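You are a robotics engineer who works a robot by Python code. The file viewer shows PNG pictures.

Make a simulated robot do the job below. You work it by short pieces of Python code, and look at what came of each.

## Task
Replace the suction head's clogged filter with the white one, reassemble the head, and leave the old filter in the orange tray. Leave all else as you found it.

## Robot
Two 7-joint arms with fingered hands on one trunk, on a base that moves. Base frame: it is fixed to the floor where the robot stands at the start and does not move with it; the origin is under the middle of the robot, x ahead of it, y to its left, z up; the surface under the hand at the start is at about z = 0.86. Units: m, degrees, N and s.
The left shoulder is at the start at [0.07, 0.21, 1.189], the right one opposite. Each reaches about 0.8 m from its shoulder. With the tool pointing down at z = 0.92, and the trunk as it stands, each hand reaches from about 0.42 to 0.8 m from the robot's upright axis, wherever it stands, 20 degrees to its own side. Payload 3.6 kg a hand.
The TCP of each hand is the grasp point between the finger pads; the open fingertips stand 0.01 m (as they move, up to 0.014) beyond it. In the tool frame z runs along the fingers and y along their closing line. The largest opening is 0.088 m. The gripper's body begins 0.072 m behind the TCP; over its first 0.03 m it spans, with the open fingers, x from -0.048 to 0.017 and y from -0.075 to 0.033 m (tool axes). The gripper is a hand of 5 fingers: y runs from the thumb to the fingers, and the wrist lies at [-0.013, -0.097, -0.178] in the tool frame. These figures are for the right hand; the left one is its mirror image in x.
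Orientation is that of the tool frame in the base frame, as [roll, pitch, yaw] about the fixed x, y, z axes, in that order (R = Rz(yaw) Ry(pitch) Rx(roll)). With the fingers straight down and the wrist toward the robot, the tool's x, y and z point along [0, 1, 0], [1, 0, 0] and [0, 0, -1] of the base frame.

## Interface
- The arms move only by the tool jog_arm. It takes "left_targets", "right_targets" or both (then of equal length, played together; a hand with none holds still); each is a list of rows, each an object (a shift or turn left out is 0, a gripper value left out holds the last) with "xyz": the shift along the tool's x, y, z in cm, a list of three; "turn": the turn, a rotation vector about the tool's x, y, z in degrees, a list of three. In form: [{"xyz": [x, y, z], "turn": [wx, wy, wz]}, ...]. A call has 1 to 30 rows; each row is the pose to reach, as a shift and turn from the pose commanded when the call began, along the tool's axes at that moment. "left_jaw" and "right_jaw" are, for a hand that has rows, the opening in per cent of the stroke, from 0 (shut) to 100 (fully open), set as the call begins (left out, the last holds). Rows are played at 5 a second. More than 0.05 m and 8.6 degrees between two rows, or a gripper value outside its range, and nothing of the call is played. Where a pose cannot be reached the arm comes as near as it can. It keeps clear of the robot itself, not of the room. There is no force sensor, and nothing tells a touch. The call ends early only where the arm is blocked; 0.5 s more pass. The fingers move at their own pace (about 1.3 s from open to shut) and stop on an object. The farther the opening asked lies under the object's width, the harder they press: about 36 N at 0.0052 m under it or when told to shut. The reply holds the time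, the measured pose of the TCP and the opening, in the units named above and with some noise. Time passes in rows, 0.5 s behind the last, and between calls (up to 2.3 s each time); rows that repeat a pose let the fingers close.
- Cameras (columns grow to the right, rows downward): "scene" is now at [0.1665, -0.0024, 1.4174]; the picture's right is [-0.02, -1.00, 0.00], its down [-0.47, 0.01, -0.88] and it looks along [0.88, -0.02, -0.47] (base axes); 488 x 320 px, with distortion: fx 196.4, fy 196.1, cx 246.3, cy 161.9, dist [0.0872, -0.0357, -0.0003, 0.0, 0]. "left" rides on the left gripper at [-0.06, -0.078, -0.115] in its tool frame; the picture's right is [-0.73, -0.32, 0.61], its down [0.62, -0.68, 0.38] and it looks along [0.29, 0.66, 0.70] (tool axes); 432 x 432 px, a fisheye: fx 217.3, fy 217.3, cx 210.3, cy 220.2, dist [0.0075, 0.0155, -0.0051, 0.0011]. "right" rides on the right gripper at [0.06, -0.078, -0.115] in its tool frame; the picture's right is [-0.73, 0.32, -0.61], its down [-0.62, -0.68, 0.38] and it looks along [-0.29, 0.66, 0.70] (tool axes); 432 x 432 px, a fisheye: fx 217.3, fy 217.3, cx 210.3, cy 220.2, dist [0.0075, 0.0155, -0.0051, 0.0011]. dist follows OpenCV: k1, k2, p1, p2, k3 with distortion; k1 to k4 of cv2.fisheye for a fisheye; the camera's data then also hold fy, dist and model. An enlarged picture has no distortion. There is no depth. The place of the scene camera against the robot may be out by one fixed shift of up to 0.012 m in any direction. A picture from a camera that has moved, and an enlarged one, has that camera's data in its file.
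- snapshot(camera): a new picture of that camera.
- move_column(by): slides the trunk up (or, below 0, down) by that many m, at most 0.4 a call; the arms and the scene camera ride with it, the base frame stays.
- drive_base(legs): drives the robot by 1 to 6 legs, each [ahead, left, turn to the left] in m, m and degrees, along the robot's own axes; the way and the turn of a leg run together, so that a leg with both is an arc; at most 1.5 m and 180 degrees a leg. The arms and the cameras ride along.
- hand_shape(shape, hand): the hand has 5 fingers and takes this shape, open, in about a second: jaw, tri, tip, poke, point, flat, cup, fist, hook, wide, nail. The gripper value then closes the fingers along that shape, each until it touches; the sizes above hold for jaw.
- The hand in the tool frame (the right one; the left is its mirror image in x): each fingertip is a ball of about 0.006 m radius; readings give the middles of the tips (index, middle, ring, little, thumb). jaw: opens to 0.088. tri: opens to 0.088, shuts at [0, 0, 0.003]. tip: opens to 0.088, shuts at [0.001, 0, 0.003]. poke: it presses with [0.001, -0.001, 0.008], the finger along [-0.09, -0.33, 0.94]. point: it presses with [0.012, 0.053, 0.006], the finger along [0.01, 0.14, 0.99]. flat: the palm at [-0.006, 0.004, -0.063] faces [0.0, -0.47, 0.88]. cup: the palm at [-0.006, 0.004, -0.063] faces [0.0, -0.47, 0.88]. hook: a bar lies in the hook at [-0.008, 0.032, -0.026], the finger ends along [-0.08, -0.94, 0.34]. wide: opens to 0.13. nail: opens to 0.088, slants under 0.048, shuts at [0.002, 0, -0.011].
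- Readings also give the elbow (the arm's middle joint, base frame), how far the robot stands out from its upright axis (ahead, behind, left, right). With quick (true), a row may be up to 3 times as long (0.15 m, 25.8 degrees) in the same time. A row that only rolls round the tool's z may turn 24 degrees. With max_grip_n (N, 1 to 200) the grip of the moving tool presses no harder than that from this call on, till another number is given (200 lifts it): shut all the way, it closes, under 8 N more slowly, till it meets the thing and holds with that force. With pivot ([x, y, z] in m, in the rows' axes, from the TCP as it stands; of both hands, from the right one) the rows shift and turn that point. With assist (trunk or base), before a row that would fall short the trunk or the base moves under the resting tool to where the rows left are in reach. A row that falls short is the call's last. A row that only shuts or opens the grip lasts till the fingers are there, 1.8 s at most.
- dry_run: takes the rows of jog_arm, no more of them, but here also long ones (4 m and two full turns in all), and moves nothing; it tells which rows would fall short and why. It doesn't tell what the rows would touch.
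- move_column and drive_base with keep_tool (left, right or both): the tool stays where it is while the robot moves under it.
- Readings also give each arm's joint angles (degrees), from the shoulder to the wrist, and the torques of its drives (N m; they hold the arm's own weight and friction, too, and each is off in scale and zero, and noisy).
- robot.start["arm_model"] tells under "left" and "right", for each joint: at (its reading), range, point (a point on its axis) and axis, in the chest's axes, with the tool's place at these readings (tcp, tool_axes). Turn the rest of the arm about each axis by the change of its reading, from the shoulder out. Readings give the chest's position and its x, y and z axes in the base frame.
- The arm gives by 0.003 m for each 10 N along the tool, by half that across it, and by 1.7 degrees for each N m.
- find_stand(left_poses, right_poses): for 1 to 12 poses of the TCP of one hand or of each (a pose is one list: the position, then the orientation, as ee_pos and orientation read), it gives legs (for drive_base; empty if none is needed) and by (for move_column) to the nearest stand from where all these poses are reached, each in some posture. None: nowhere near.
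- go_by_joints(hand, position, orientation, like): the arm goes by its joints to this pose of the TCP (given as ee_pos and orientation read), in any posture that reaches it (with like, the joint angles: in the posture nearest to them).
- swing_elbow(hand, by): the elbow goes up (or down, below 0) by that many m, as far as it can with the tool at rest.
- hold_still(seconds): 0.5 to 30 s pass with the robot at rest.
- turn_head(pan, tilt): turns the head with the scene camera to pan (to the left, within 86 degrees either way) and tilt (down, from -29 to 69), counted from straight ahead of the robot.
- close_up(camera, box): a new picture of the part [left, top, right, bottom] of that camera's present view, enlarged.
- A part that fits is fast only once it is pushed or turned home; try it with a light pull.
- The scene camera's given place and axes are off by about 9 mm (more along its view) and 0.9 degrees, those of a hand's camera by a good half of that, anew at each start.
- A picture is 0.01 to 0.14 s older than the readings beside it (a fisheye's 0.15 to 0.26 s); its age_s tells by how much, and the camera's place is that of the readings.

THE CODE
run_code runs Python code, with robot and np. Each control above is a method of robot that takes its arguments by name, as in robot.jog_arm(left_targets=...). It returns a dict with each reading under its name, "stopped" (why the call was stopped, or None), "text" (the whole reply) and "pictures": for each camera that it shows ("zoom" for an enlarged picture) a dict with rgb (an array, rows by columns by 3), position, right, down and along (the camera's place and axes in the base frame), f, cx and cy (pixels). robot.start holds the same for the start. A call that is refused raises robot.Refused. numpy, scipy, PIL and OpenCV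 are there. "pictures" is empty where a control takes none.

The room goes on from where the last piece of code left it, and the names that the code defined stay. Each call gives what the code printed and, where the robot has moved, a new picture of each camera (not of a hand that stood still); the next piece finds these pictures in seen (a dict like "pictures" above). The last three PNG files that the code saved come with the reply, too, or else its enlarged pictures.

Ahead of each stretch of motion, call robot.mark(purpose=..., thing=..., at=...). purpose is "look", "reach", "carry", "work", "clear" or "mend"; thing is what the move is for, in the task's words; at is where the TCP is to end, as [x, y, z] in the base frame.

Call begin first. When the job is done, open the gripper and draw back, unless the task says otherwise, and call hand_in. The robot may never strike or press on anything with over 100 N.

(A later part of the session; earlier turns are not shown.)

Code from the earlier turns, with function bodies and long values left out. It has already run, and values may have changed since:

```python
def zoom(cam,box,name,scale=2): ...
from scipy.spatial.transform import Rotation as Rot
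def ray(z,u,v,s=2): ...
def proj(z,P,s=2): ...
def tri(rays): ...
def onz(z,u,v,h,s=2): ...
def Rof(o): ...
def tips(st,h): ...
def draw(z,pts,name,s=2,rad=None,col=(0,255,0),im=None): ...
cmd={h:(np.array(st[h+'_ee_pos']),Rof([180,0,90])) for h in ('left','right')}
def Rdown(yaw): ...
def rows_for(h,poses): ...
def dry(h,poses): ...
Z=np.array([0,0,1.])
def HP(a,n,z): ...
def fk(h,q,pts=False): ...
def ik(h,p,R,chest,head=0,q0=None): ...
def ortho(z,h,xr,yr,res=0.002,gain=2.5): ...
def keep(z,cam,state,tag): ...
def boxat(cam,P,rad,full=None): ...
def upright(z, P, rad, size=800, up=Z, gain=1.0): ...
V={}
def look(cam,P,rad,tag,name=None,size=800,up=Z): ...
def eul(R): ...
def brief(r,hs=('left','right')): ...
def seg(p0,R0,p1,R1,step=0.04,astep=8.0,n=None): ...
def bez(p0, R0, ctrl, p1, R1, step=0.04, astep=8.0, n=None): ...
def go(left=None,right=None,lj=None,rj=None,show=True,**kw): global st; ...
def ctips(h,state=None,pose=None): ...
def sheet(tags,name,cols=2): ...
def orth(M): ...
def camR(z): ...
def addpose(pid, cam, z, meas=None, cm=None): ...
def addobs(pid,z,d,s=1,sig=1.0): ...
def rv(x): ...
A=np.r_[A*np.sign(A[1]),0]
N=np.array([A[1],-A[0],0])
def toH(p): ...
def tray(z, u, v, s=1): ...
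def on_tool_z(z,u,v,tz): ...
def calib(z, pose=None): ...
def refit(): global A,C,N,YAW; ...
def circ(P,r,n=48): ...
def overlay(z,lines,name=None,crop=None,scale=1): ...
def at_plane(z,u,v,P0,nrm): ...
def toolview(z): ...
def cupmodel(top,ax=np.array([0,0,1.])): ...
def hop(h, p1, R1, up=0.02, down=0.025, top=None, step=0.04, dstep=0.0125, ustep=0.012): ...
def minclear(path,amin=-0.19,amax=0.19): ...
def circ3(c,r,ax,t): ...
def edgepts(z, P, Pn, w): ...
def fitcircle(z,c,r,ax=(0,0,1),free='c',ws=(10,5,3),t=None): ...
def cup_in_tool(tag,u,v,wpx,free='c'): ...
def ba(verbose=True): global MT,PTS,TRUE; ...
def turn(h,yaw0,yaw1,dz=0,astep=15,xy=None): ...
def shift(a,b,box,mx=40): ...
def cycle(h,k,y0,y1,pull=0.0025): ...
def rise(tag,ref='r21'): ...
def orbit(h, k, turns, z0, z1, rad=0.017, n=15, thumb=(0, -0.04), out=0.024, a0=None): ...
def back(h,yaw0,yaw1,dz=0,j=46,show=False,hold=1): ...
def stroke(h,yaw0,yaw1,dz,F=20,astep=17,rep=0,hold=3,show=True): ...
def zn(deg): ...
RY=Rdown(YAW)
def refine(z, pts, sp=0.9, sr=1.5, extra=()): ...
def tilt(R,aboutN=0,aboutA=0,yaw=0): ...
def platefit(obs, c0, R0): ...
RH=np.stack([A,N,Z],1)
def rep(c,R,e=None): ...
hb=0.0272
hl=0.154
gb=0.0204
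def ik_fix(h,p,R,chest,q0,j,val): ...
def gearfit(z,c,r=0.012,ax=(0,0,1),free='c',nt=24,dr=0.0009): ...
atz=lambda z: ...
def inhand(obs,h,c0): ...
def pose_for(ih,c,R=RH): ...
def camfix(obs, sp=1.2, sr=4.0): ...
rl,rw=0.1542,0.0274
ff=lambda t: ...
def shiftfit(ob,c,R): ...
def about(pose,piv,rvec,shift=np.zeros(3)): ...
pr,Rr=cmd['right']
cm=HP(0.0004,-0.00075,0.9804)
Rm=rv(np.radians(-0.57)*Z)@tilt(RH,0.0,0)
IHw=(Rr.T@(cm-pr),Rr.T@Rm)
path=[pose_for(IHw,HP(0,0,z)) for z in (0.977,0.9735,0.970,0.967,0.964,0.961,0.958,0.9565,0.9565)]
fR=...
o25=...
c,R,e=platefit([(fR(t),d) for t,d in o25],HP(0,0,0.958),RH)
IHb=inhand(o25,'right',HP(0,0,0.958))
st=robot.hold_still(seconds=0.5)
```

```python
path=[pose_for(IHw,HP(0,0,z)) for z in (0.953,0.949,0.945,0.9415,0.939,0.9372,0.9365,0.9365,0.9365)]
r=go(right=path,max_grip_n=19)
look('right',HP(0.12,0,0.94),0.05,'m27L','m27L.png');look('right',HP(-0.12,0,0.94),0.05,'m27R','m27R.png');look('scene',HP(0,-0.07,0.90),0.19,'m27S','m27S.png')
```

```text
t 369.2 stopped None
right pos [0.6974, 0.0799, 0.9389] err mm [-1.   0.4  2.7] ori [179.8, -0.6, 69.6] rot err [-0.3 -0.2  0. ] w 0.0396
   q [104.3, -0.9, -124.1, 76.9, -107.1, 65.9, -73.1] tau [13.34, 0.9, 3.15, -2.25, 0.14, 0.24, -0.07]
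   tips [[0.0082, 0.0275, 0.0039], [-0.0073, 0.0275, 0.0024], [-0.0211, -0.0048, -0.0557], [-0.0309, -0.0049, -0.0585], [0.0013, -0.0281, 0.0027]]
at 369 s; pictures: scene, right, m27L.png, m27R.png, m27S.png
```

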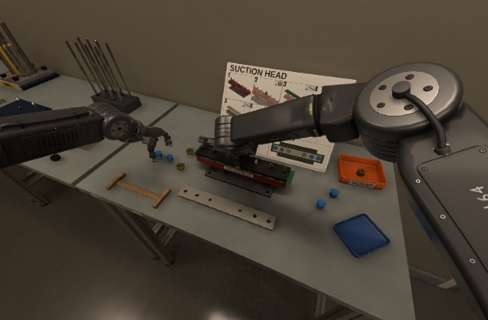

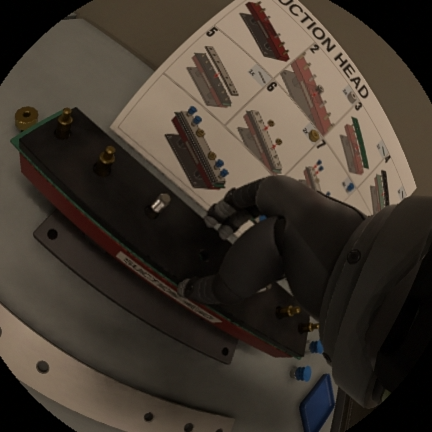

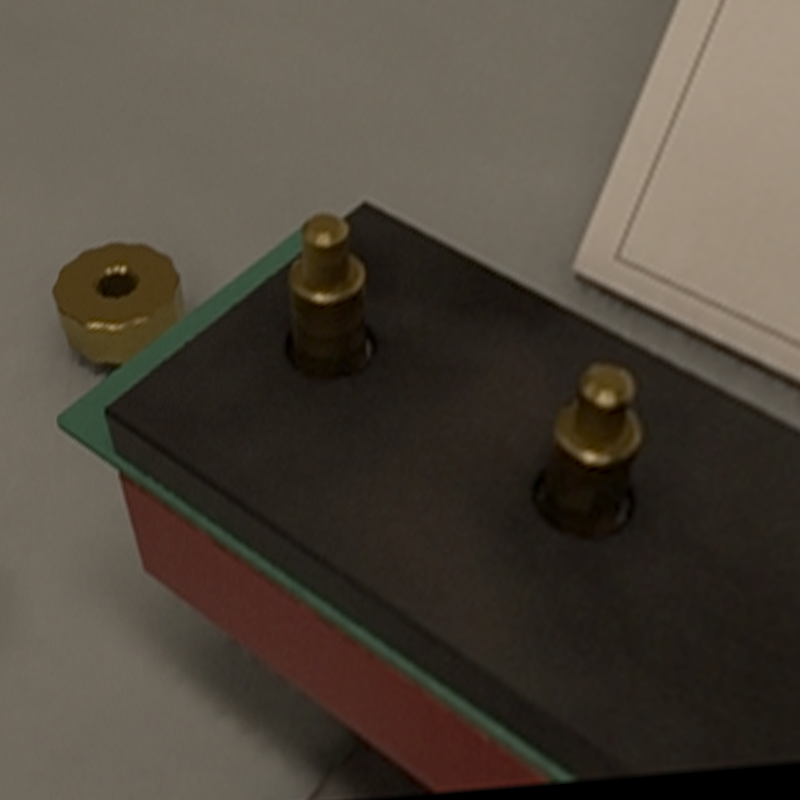

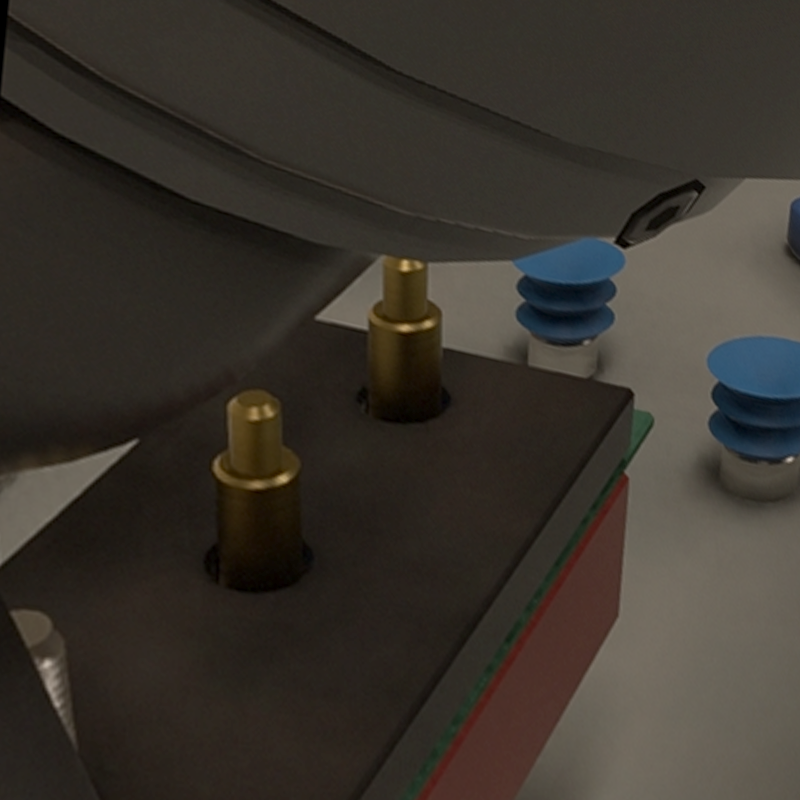

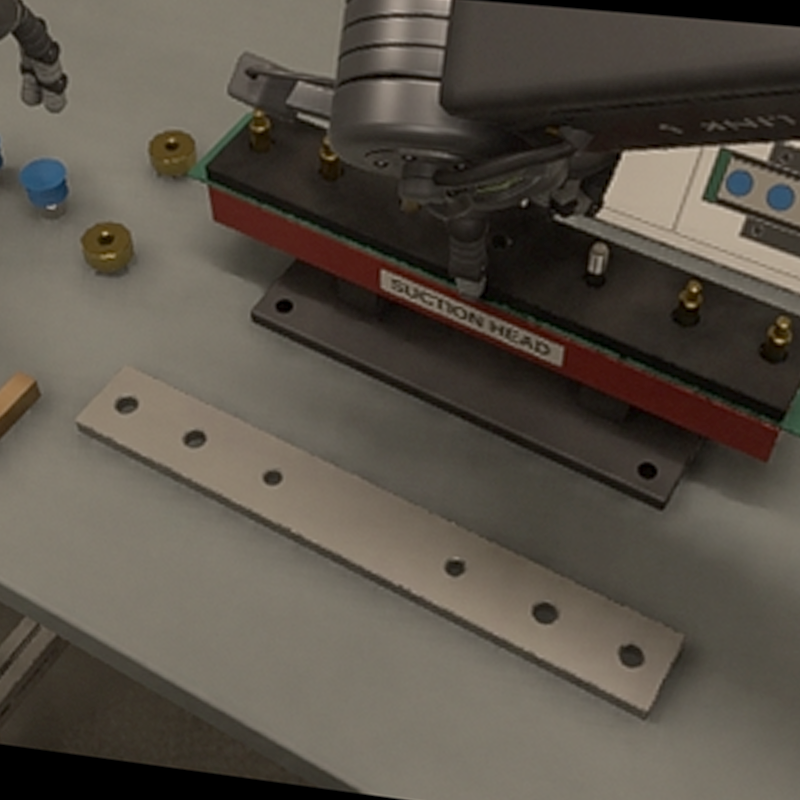

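```python
w=calib(V['m27S'])
Hs=np.array([toH(onz(w,u,v,0.8705,1)) for u,v in ((126,404),(194,438),(272,477),(455,566),(544,612),(631,654))]);print(np.round(Hs*1000,1))
print('base holes',np.round(1000*toH(onz(w,284,305,0.871,1)),1),np.round(1000*toH(onz(w,647,470,0.871,1)),1))
am,nm,_=Hs.mean(0);yawg=np.degrees(np.arctan2(-(Hs[0,1]-Hs[-1,1]),Hs[0,0]-Hs[-1,0]));print(am,nm,yawg)
pgy=HP(am,nm+0.001,0.8695);Rgy=tilt(RY,0,0,yawg)
pr,Rr=cmd['right']
robot.mark(purpose="clear",thing="black plate",at=(pr+0.025*Z).tolist())
path=[(pr+0.0015*Z,Rr),(pr+0.002*Z,Rr),(pr+0.004*Z,Rr),(pr+0.012*Z,Rr),(pr+0.024*Z,Rr)]
r=go(right=path,rj=72,max_grip_n=19,show=False)
robot.mark(purpose="reach",thing="grey plate",at=pgy.tolist())
pr,Rr=cmd['right']
path=bez(pr,Rr,[pr+0.015*Z-0.02*N,HP(0,-0.13,0.975)],pgy+0.02*Z,Rgy,step=0.03)
path+=[path[-1]]*3
print([np.round(toH(p),3).tolist() for p,R in path]);d=dry('right',path+[(pgy-0.002*Z,Rgy)]);assert d.startswith('every'),d
r=go(right=path,rj=66,max_grip_n=19)
look('right',HP(0.115,-0.13,0.87),0.055,'m28L','m28L.png');look('right',HP(-0.12,-0.13,0.87),0.055,'m28R','m28R.png')
```

```text
[[ 137.9 -132.7  870.5]
 [  95.9 -132.6  870.5]
 [  49.8 -132.5  870.5]
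 [ -50.1 -131.   870.5]
 [ -95.8 -131.6  870.5]
 [-137.8 -130.8  870.5]]
base holes [105.8 -37.5 871. ] [-104.4  -38.   871. ]
-2.323693005486238e-05 -0.1318693231353099 0.39023301288215234
[[-0.0, -0.013, 0.965], [-0.0, -0.033, 0.968], [-0.0, -0.058, 0.966], [-0.0, -0.084, 0.958], [-0.0, -0.108, 0.944], [-0.0, -0.123, 0.924], [-0.0, -0.13, 0.904], [-0.0, -0.131, 0.89], [-0.0, -0.131, 0.89], [-0.0, -0.131, 0.89], [-0.0, -0.131, 0.89]]
t 372.9 stopped None
right pos [0.5741, 0.1286, 0.8911] err mm [-1.5  0.6  1.6] ori [180.0, 0.0, 68.8] rot err [ 0.   0.  -0.2] w 0.0599
   q [96.0, -5.3, -118.5, 93.4, -117.9, 81.3, -51.8] tau [14.32, 0.57, 4.98, -0.93, -0.21, 0.25, -0.07]
   tips [[0.0073, 0.0352, 0.0045], [-0.0066, 0.035, 0.0025], [-0.0215, -0.0065, -0.0463], [-0.031, -0.0071, -0.0514], [0.0003, -0.036, 0.0028]]
at 373 s; pictures: scene, right, m28L.png, m28R.png
```

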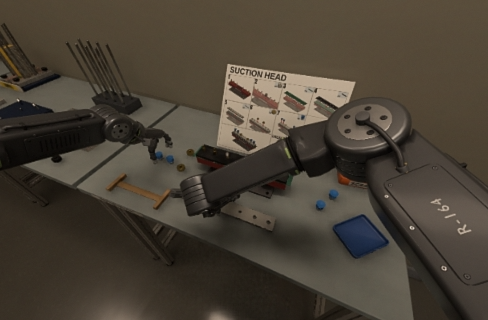

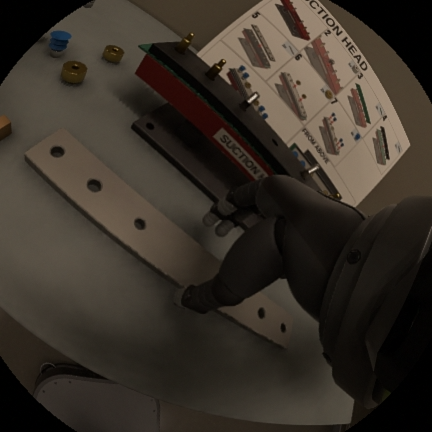

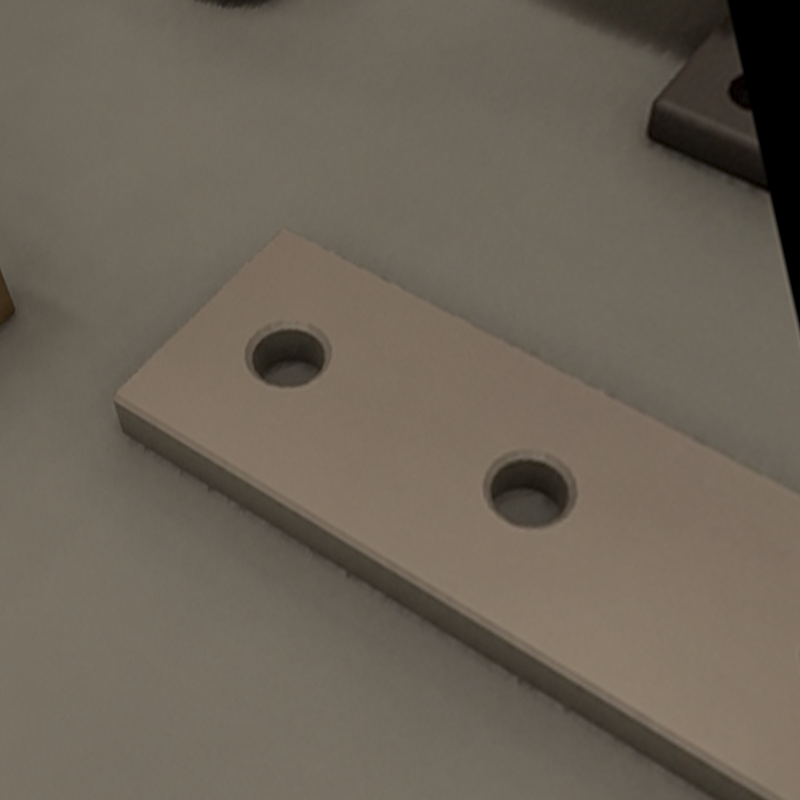

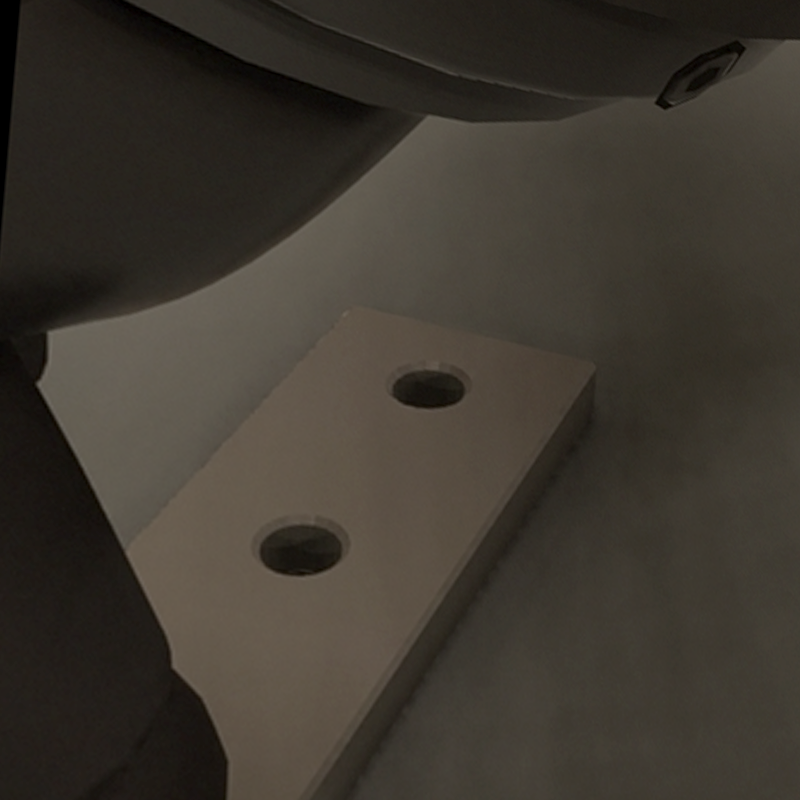

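```python
o28=[('m28L',{(0.138,0,0):(288,353),(0.096,0,0):(530,488),(hl,gb,0):(286,231),(hl,-gb,0):(116,398)}),
('m28R',{(-0.138,0,0):(429,384),(-0.096,0,0):(300,545),(-hl,gb,0):(354,307),(-hl,-gb,0):(593,364)})]
IHg=inhand(o28,'right',pgy)
c1=cmd['right'][0]+cmd['right'][1]@IHg[0];R1=cmd['right'][1]@IHg[1]
yw=np.degrees(-R1[:,0]@N)
pg2=c1-0.0008*Z;Rg2=tilt(RY,0,0,yw);print(np.round(toH(pg2),4))
assert abs(pg2[2]-0.8685)<0.0015
pr,Rr=cmd['right']
path=seg(pr,Rr,pg2+0.003*Z,Rg2,n=2)+[(pg2,Rg2)]
r=go(right=path,max_grip_n=19,show=False)
r=go(right=[(pg2,Rg2)]*4,rj=22,max_grip_n=19)
robot.mark(purpose="carry",thing="grey plate",at=HP(0,0,0.9487).tolist())
r=go(right=[(pg2+dz*Z,Rg2) for dz in (0.003,0.008,0.014,0.019,0.021,0.021,0.021)],max_grip_n=19)
look('right',HP(0.115,-0.13,0.891),0.055,'m29L','m29L.png');look('right',HP(-0.12,-0.13,0.891),0.055,'m29R','m29R.png')
```

```text
centre [   0.4 -130.4  868.8] ends z [869.1 868.5] ends n [-131.7 -129. ] pitch(left up) 0.13 roll(back up) 0.08 yaw 0.56 rms 0.15346365828932573
[ 0.0004 -0.1304  0.868 ]
t 375.2 stopped None
right pos [0.5766, 0.1286, 0.8698] err mm [0.4 0.4 1.8] ori [179.7, 0.0, 68.8] rot err [-0.1 -0.3 -0.3] w 0.0312
   q [93.5, -6.1, -119.7, 91.5, -120.2, 80.7, -51.3] tau [11.29, -0.67, 3.6, 0.41, 0.53, -0.12, -0.08]
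   tips [[0.0067, 0.0227, 0.0032], [-0.0076, 0.0237, 0.003], [-0.0205, -0.005, -0.054], [-0.0299, -0.0057, -0.0582], [0.0003, -0.0198, 0.0022]]
t 376.7 stopped None
right pos [0.5759, 0.1286, 0.8901] err mm [-0.3  0.4  1.1] ori [-179.9, 0.2, 69.3] rot err [-0.2  0.2  0.2] w 0.0298
   q [95.8, -5.0, -117.9, 93.4, -118.3, 81.6, -52.6] tau [15.3, 0.82, 5.31, -1.43, -0.48, 0.46, 0.02]
   tips [[0.0067, 0.0227, 0.0041], [-0.0081, 0.0247, 0.0044], [-0.0206, -0.0041, -0.055], [-0.0307, -0.0046, -0.0594], [0.0001, -0.0189, 0.0026]]
at 377 s; pictures: scene, right, m29L.png, m29R.png
```

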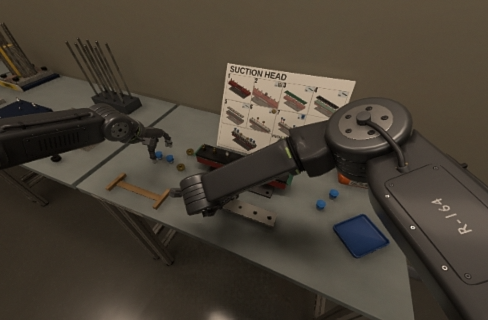

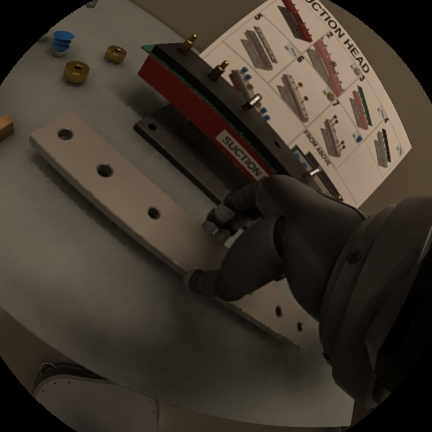

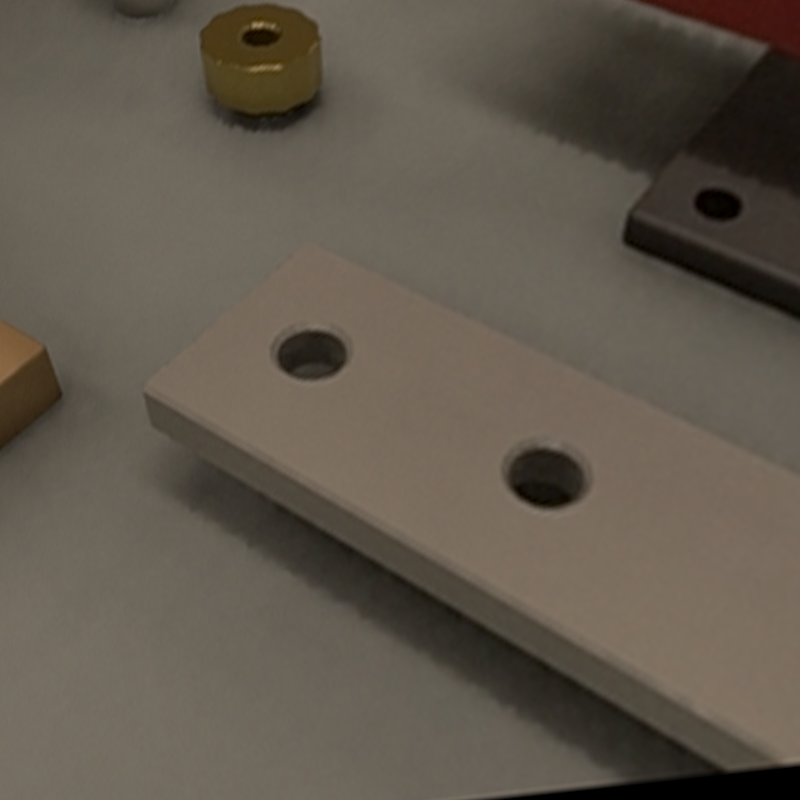

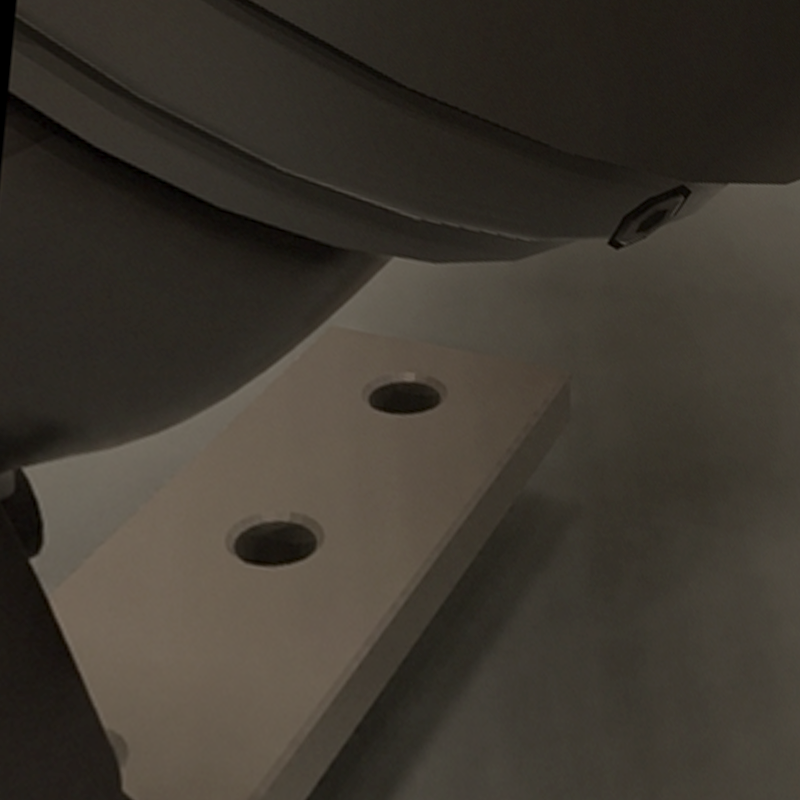

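```python
o29=[('m29L',{(0.138,0,0):(311,351),(0.096,0,0):(547,474),(hl,gb,0):(312,243),(hl,-gb,0):(146,388)}),
('m29R',{(-0.138,0,0):(404,393),(-0.096,0,0):(275,539),(-hl,gb,0):(330,326),(-hl,-gb,0):(570,372)})]
IHg=inhand(o29,'right',pgy+0.02*Z);print(IHg[0])
st=robot.hold_still(seconds=0.5);print(st['time'],st['right_width'],st['right_fingertips'])
look('right',HP(0.115,-0.13,0.891),0.055,'m30L','m30L.png');look('right',HP(-0.12,-0.13,0.891),0.055,'m30R','m30R.png')
```

```text
centre [  -1.  -128.1  887.9] ends z [887.3 888.5] ends n [-127.8 -128.5] pitch(left up) -0.25 roll(back up) -0.68 yaw -0.15 rms 0.1358487400844579
[-0.0014  0.0022  0.0011]
377.2 0.0298 [[0.0067, 0.0227, 0.0041], [-0.0067, 0.024, 0.0026], [-0.0206, -0.0041, -0.055], [-0.0307, -0.0046, -0.0594], [0.0001, -0.0189, 0.0026]]
at 377 s; pictures: scene, m30L.png, m30R.png
```

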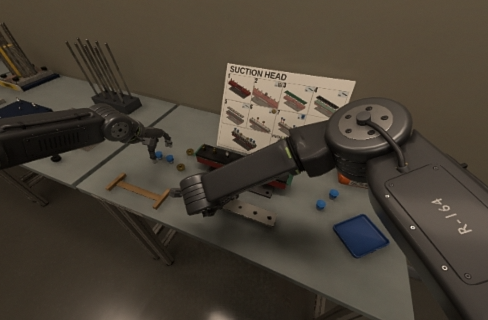

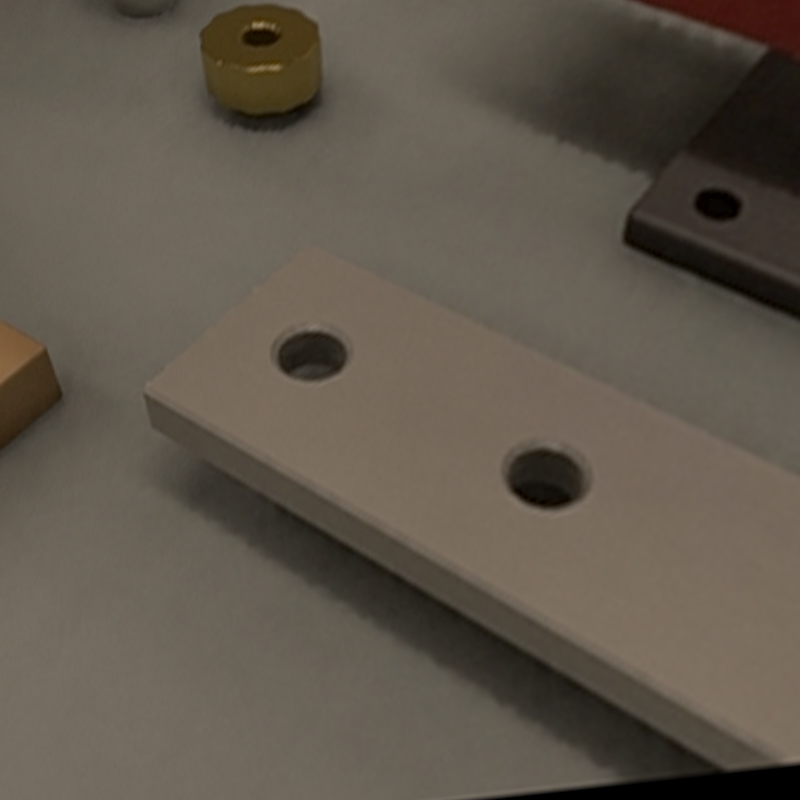

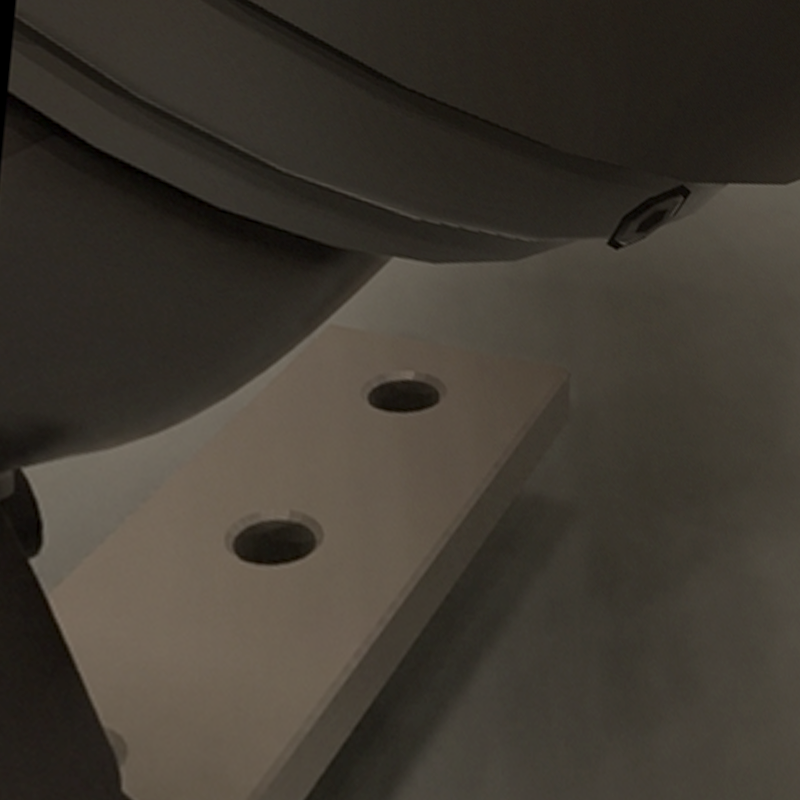

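```python
look('right',cmd['right'][0],0.04,'m31','m31.png');look('left',cmd['right'][0],0.04,'m31l','m31l.png')
```

```text
at 377 s; pictures: m31.png, m31l.png
```

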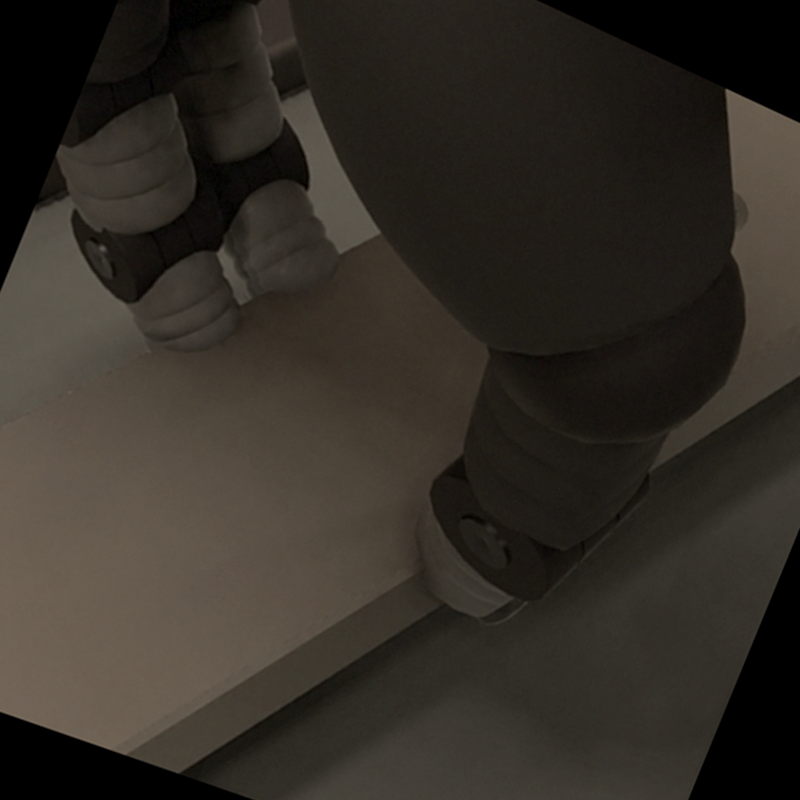

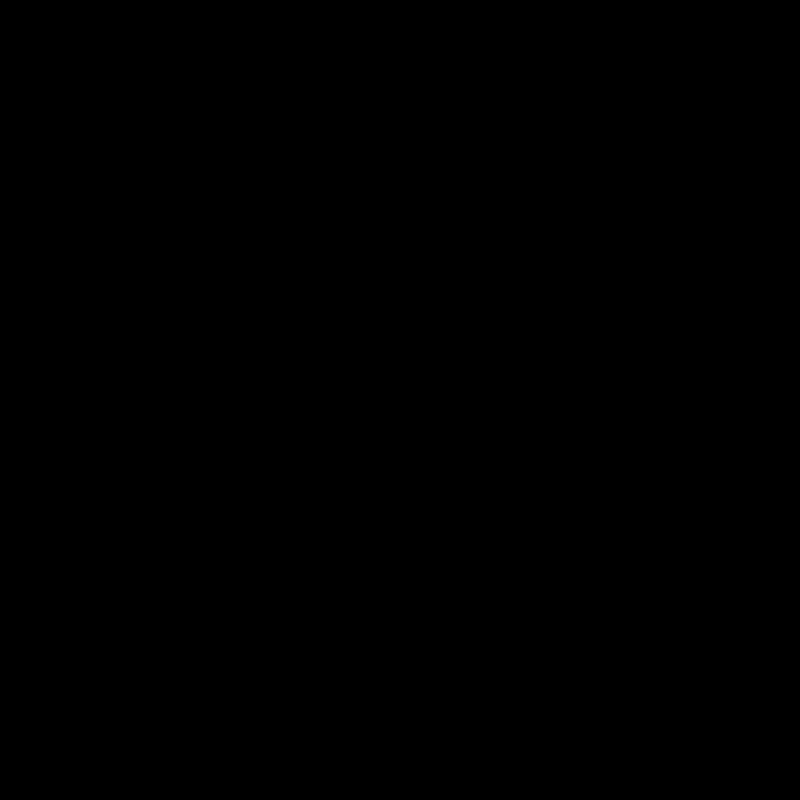

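```python
pt,Rt=pose_for(IHg,HP(0.0003,0.0016,0.978),tilt(RH,0.0,0,0.1))
print(np.round(toH(pt),4),np.round(Rot.from_matrix(Rt@RY.T).as_rotvec(degrees=True)@RH,2))
pr,Rr=cmd['right']
path=bez(pr,Rr,[pr+0.075*Z,HP(0,-0.09,1.0),pt+0.016*Z-0.015*N],pt,Rt,step=0.019)
path+=[path[-1]]*3
print([np.round(toH(p),3).tolist() for p,R in path])
d=dry('right',path);assert d.startswith('every'),d
r=go(right=path,max_grip_n=19)
look('right',HP(0.12,0,0.965),0.05,'m32L','m32L.png');look('right',HP(-0.12,0,0.965),0.05,'m32R','m32R.png');look('left',HP(0.125,0,0.96),0.045,'m32l','m32l.png')
```

```text
[ 0.0017 -0.0007  0.979 ] [-0.68  0.24  0.81]
[[0.0, -0.13, 0.897], [0.0, -0.129, 0.908], [0.0, -0.127, 0.921], [0.0, -0.123, 0.935], [0.0, -0.116, 0.949], [0.0, -0.106, 0.963], [0.001, -0.093, 0.974], [0.001, -0.077, 0.982], [0.001, -0.061, 0.987], [0.001, -0.045, 0.989], [0.001, -0.031, 0.989], [0.001, -0.018, 0.987], [0.002, -0.008, 0.984], [0.002, -0.001, 0.979], [0.002, -0.001, 0.979], [0.002, -0.001, 0.979], [0.002, -0.001, 0.979]]
t 380.7 stopped None
right pos [0.6975, 0.0822, 0.9784] err mm [ 0.1  0.2 -0.6] ori [179.5, 0.0, 69.2] rot err [-0.2  0.3 -0.2] w 0.0284
   q [107.6, -0.4, -121.6, 77.8, -104.6, 69.0, -75.3] tau [17.78, 2.15, 4.76, -3.2, -0.58, 0.19, 0.05]
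   tips [[0.0084, 0.0212, 0.0041], [-0.0068, 0.023, 0.003], [-0.0206, -0.0034, -0.0546], [-0.0307, -0.0046, -0.0594], [0.0012, -0.0208, 0.0023]]
at 381 s; pictures: scene, right, m32L.png, m32R.png, m32l.png
```

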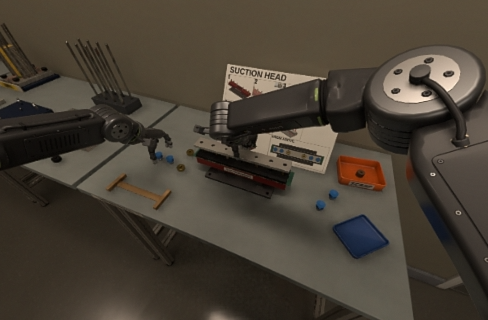

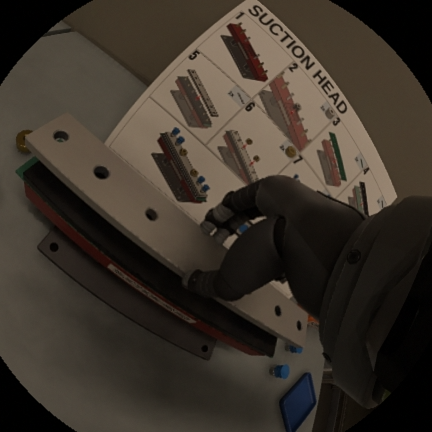

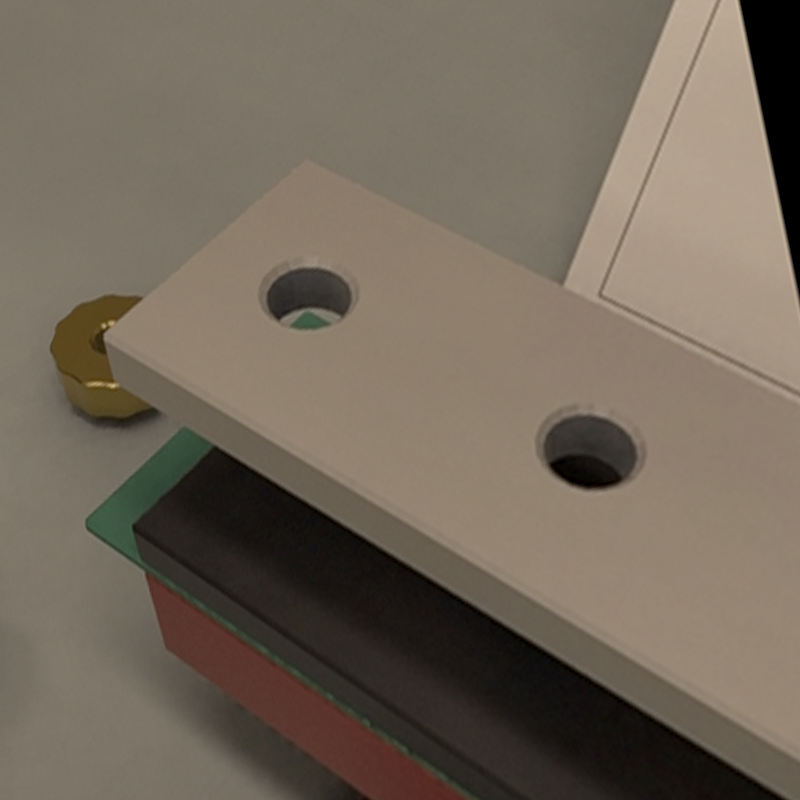

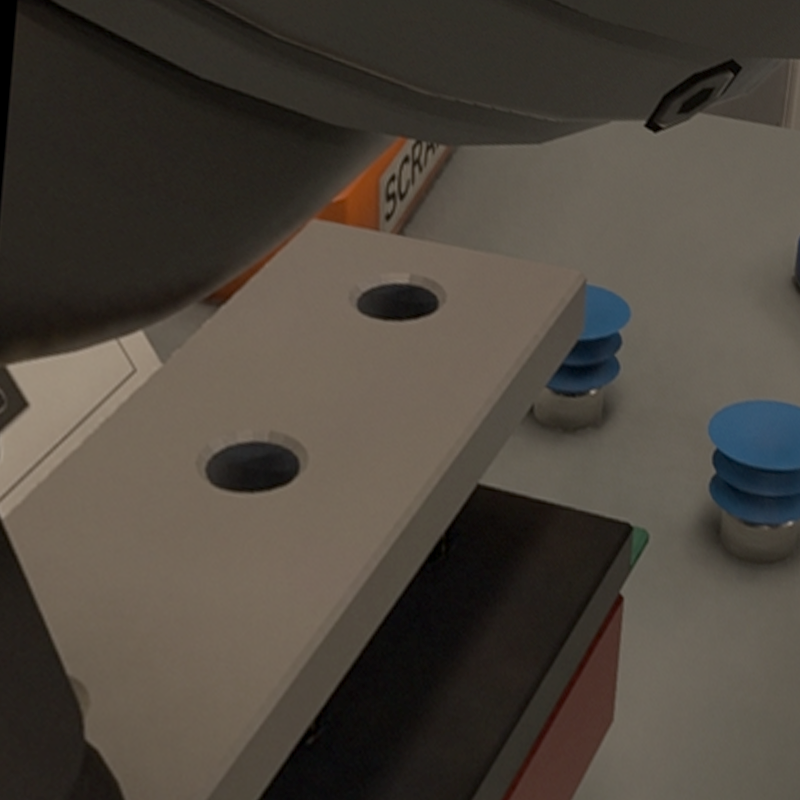

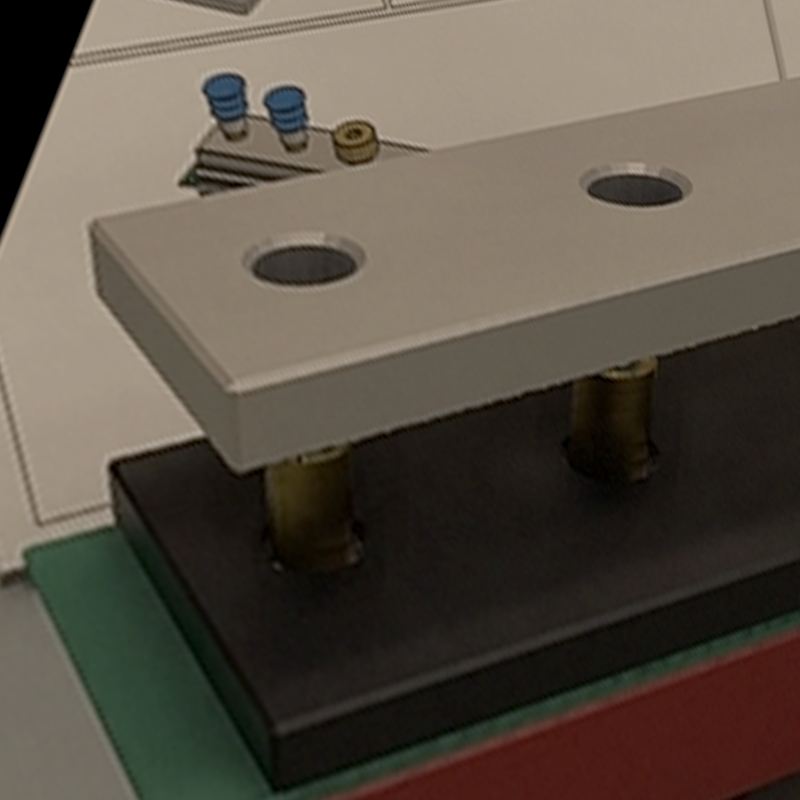

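```python
fR=camfix([('m32L',{(hl,-hb,0.9387):(134,525),'redFLbot':(166,647)}),('m32R',{(-rl,-rw,0.926):(622,597),'redFRbot':(614,715),(-hl,-hb,0.9387):(628,524)})])
fL=camfix([('m32l',{(0.138,0,0.926):(313.5,628),(0.096,0,0.926):(603,538),(rl,rw,0.926):(117.5,543)})])
o32=[('m32L',{(0.138,0,0):(309,293),(0.096,0,0):(590,447),(hl,gb,0):(309,161),(hl,-gb,0):(107,336)}),
('m32R',{(-0.138,0,0):(397,296),(-0.096,0,0):(252,460),(-hl,-gb,0):(581,273),(-hl,gb,0):(313,220)})]
ol=[('m32l',{(0.138,0,0):(305,259),(0.096,0,0):(636,184),(hl,-gb,0):(236,386),(hl,gb,0):(96,220)})]
c,R,e=platefit([(fR(t),d) for t,d in o32],HP(0,0,0.978),RH);rep(c,R,e)
c2,R2,e=platefit([(fR(t),d) for t,d in o32]+[(fL(t),d) for t,d in ol],HP(0,0,0.978),RH);rep(c2,R2,e)
IHg=inhand(o32,'right',HP(0,0,0.978));print(IHg[0])
```

```text
camfix [ 0.7  0.3  0.7  3.4 -0.2  1.1] res mm [ 0.3 -0.1 -0.3  0.1  0.2 -0.7 -0.1  0.4 -0.1  0. ]
camfix [ 0.9 -0.4 -0.4 -0.2 -0.5  1. ] res mm [ 0.   0.  -0.2 -0.   0.1  0. ]
centre [  0.4  -0.4 978. ] ends z [977.8 978.1] ends n [-3.1  2.2] pitch(left up) -0.07 roll(back up) -0.57 yaw 1.09 rms 0.10407411173147933
centre [  0.7  -0.3 977.9] ends z [977.5 978.3] ends n [-2.7  2.1] pitch(left up) -0.18 roll(back up) -0.61 yaw 0.98 rms 0.1581371240806126
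centre [  0.9   0.6 977.7] ends z [977.9 977.6] ends n [-2.3  3.4] pitch(left up) 0.05 roll(back up) -0.34 yaw 1.17 rms 0.10407410600049477
[-0.0008  0.0012  0.0013]
at 381 s; pictures: none, as the robot has not moved
```

```python
pr,Rr=cmd['right']
cm=(c+c2)/2;Rm=rv(0.5*Rot.from_matrix(R2@R.T).as_rotvec())@R;rep(cm,Rm)
IHw=(Rr.T@(cm-pr),Rr.T@Rm)
path=[pose_for(IHw,HP(0,0,z)) for z in (0.9765,0.974,0.971,0.968,0.965,0.9625,0.960,0.958,0.957,0.957,0.957)]
r=go(right=path,max_grip_n=19)
look('right',HP(0.12,0,0.955),0.05,'m33L','m33L.png');look('right',HP(-0.12,0,0.955),0.05,'m33R','m33R.png');look('left',HP(0.125,0,0.96),0.045,'m33l','m33l.png')
```

```text
centre [  0.5  -0.4 977.9] ends z [977.6 978.2] ends n [-2.9  2.1] pitch(left up) -0.13 roll(back up) -0.59 yaw 1.04 rms None
t 383.0 stopped None
right pos [0.6961, 0.0823, 0.9581] err mm [-1.5  1.  -0. ] ori [178.9, 0.0, 68.6] rot err [-0.3  0.3  0.3] w 0.0288
   q [105.5, -1.2, -123.0, 77.3, -106.7, 68.1, -72.8] tau [16.98, 0.97, 4.75, -3.1, -0.4, 0.17, 0.07]
   tips [[0.0084, 0.0212, 0.0041], [-0.0079, 0.0228, 0.003], [-0.0206, -0.0034, -0.0546], [-0.0307, -0.0046, -0.0594], [0.0012, -0.0208, 0.0023]]
at 383 s; pictures: scene, right, m33L.png, m33R.png, m33l.png
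```

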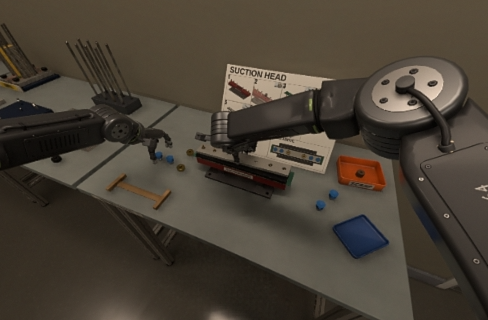

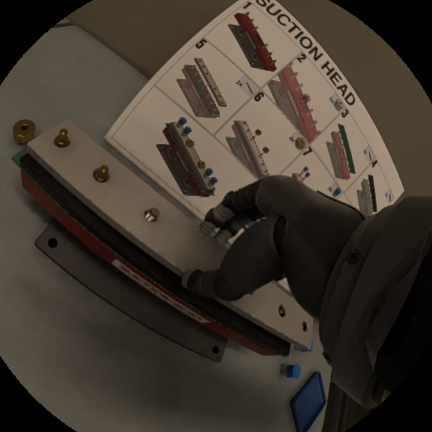

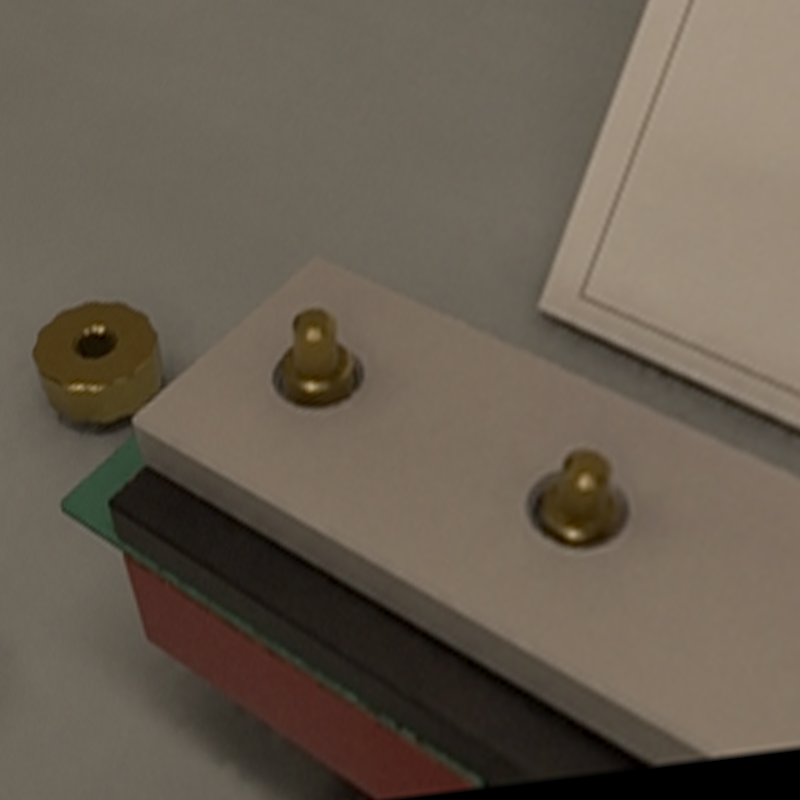

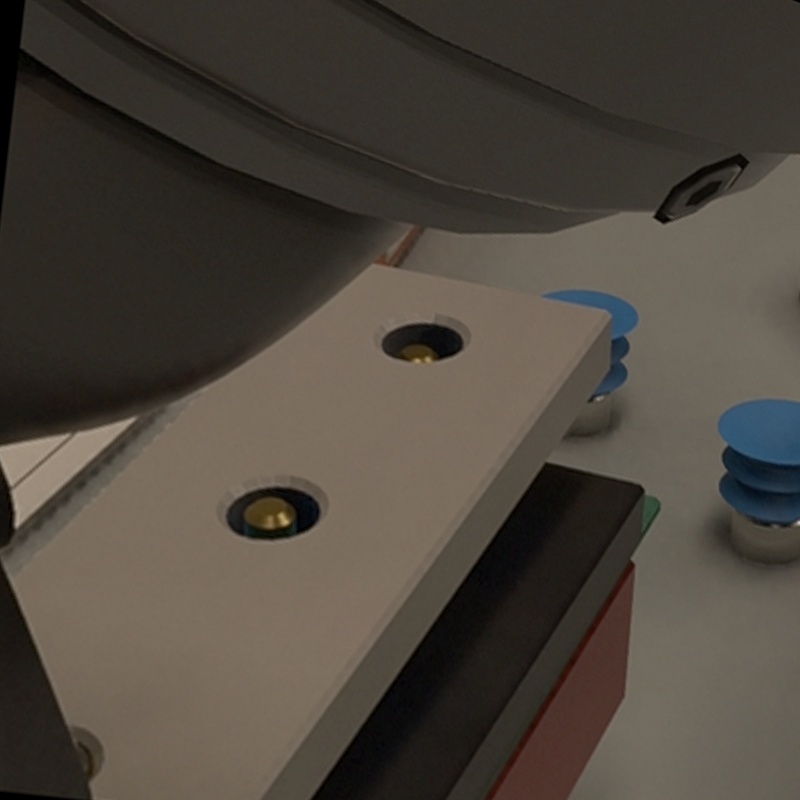

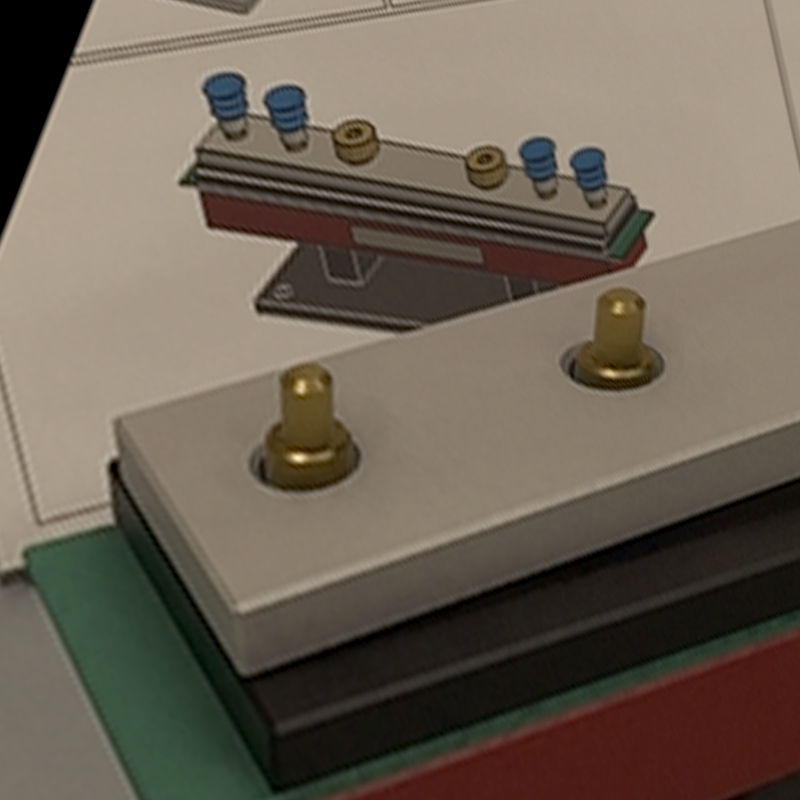

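```python
look('scene',HP(-0.12,0,0.96),0.045,'m33S','m33S.png')
fR=camfix([('m33L',{(hl,-hb,0.9387):(112,501),'redFLbot':(148,637),(0.138,0,0.962):(314,319),(0.096,0,0.962):(587,463)}),('m33R',{(-rl,-rw,0.926):(633,565),'redFRbot':(625,693),(-hl,-hb,0.9387):(641,487),(-0.138,0,0.962):(418,351),(-0.096,0,0.962):(270,508)})])
fL=camfix([('m33l',{(0.138,0,0.926):(313.5,628),(0.096,0,0.926):(603,538),(rl,rw,0.926):(117.5,543),(0.138,0,0.962):(306,371),(0.096,0,0.962):(620,296)})])
o33=[('m33L',{(0.138,0,0):(318,374),(0.096,0,0):(578,511),(hl,gb,0):(317,259),(hl,-gb,0):(136,416)}),
('m33R',{(-0.138,0,0):(422,337),(-0.096,0,0):(273,507),(-hl,-gb,0):(607,313)})]
ol=[('m33l',{(0.138,0,0):(305,461),(0.096,0,0):(612,365),(hl,-gb,0):(243,606),(hl,gb,0):(119,419)})]
c,R,e=platefit([(fR(t),d) for t,d in o33]+[(fL(t),d) for t,d in ol],HP(0,0,0.958),RH);rep(c,R,e)
for s in (-0.138,-0.096,-0.05,0.05,0.096,0.138): print(s,'top',np.round(1000*toH(c+R@[s,0,0]),1),'bottom',np.round(1000*toH(c+R@[s,0,-0.01]),1))
```

```text
camfix [ 1.4 -1.   0.8  2.1 -0.5  1.7] res mm [ 0.2 -0.3 -0.3  0.2  0.  -0.   0.   0.   0.2 -0.8 -0.1  0.2 -0.4 -0.1  0.1  0.2  0.   0. ]
camfix [ 0.7 -0.3 -0.8 -0.8 -2.8 -0. ] res mm [-0.  -0.1 -0.2 -0.2  0.1 -0.1 -0.1  0.4  0.3  0.1]
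centre [  0.3  -0.2 957.4] ends z [950.3 964.6] ends n [ 0.2 -0.6] pitch(left up) -2.97 roll(back up) -0.93 yaw -0.18 rms 0.17914043981248787
-0.138 top [-137.5   -0.6  964.6] bottom [-138.    -0.8  954.6]
-0.096 top [-95.6  -0.5 962.4] bottom [-96.1  -0.7 952.4]
-0.05 top [-49.6  -0.4 960. ] bottom [-50.1  -0.5 950. ]
0.05 top [ 50.2  -0.1 954.8] bottom [ 49.7  -0.2 944.8]
0.096 top [ 96.2   0.1 952.4] bottom [ 95.7  -0.1 942.5]
0.138 top [138.1   0.2 950.3] bottom [137.6   0.1 940.3]
at 383 s; pictures: m33S.png
```

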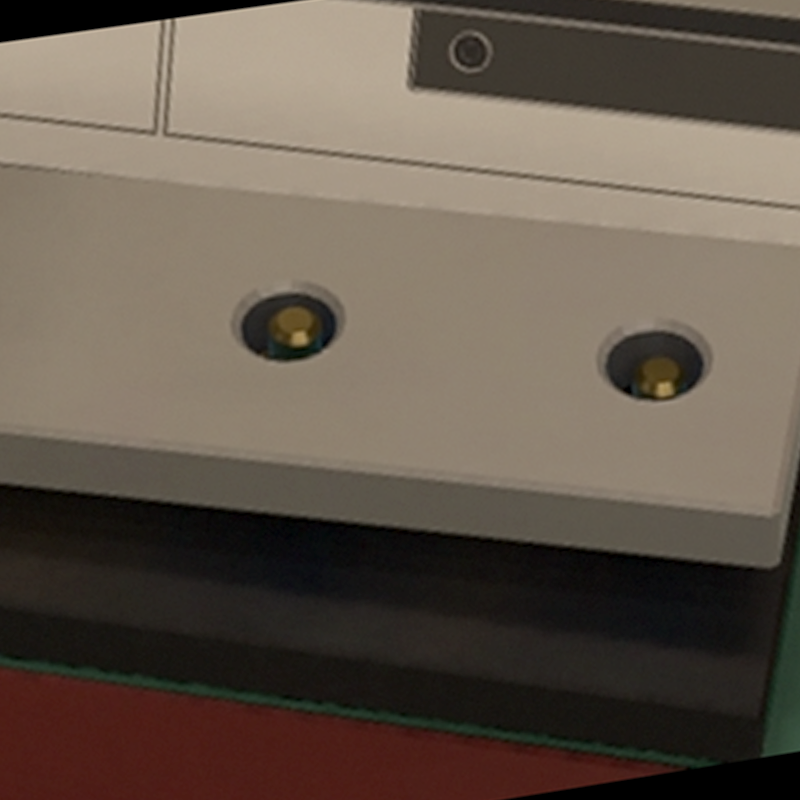

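```python
pr,Rr=cmd['right']
sh=-0.0003*A+0.0006*N
path=[(pr+sh*k+dz*Z,tilt(Rr,pp,0.5*k,0.3*k)) for k,dz,pp in ((0.7,0,0.4),(1,0,0.8),(1,-0.0005,1.0),(1,-0.002,1.0),(1,-0.004,0.9),(1,-0.006,0.7),(1,-0.008,0.6),(1,-0.0095,0.5),(1,-0.0095,0.5),(1,-0.0095,0.5))]
r=go(right=path,max_grip_n=19)
look('right',HP(0.12,0,0.95),0.05,'m34L','m34L.png');look('right',HP(-0.12,0,0.95),0.05,'m34R','m34R.png');look('scene',HP(0,0,0.94),0.18,'m34S','m34S.png')
```

```text
t 385.1 stopped None
right pos [0.6963, 0.0812, 0.9498] err mm [-1.7  0.4  1.2] ori [179.2, -1.0, 68.8] rot err [ 0.1 -0.1  0.2] w 0.0296
   q [104.6, -0.8, -123.4, 77.6, -107.7, 66.9, -71.8] tau [16.98, 0.83, 4.3, -2.3, -0.13, 0.27, 0.03]
   tips [[0.0068, 0.0216, 0.0027], [-0.0079, 0.0228, 0.003], [-0.0206, -0.0034, -0.0546], [-0.0307, -0.0046, -0.0594], [0.0012, -0.0208, 0.0023]]
at 385 s; pictures: scene, right, m34L.png, m34R.png, m34S.png
```

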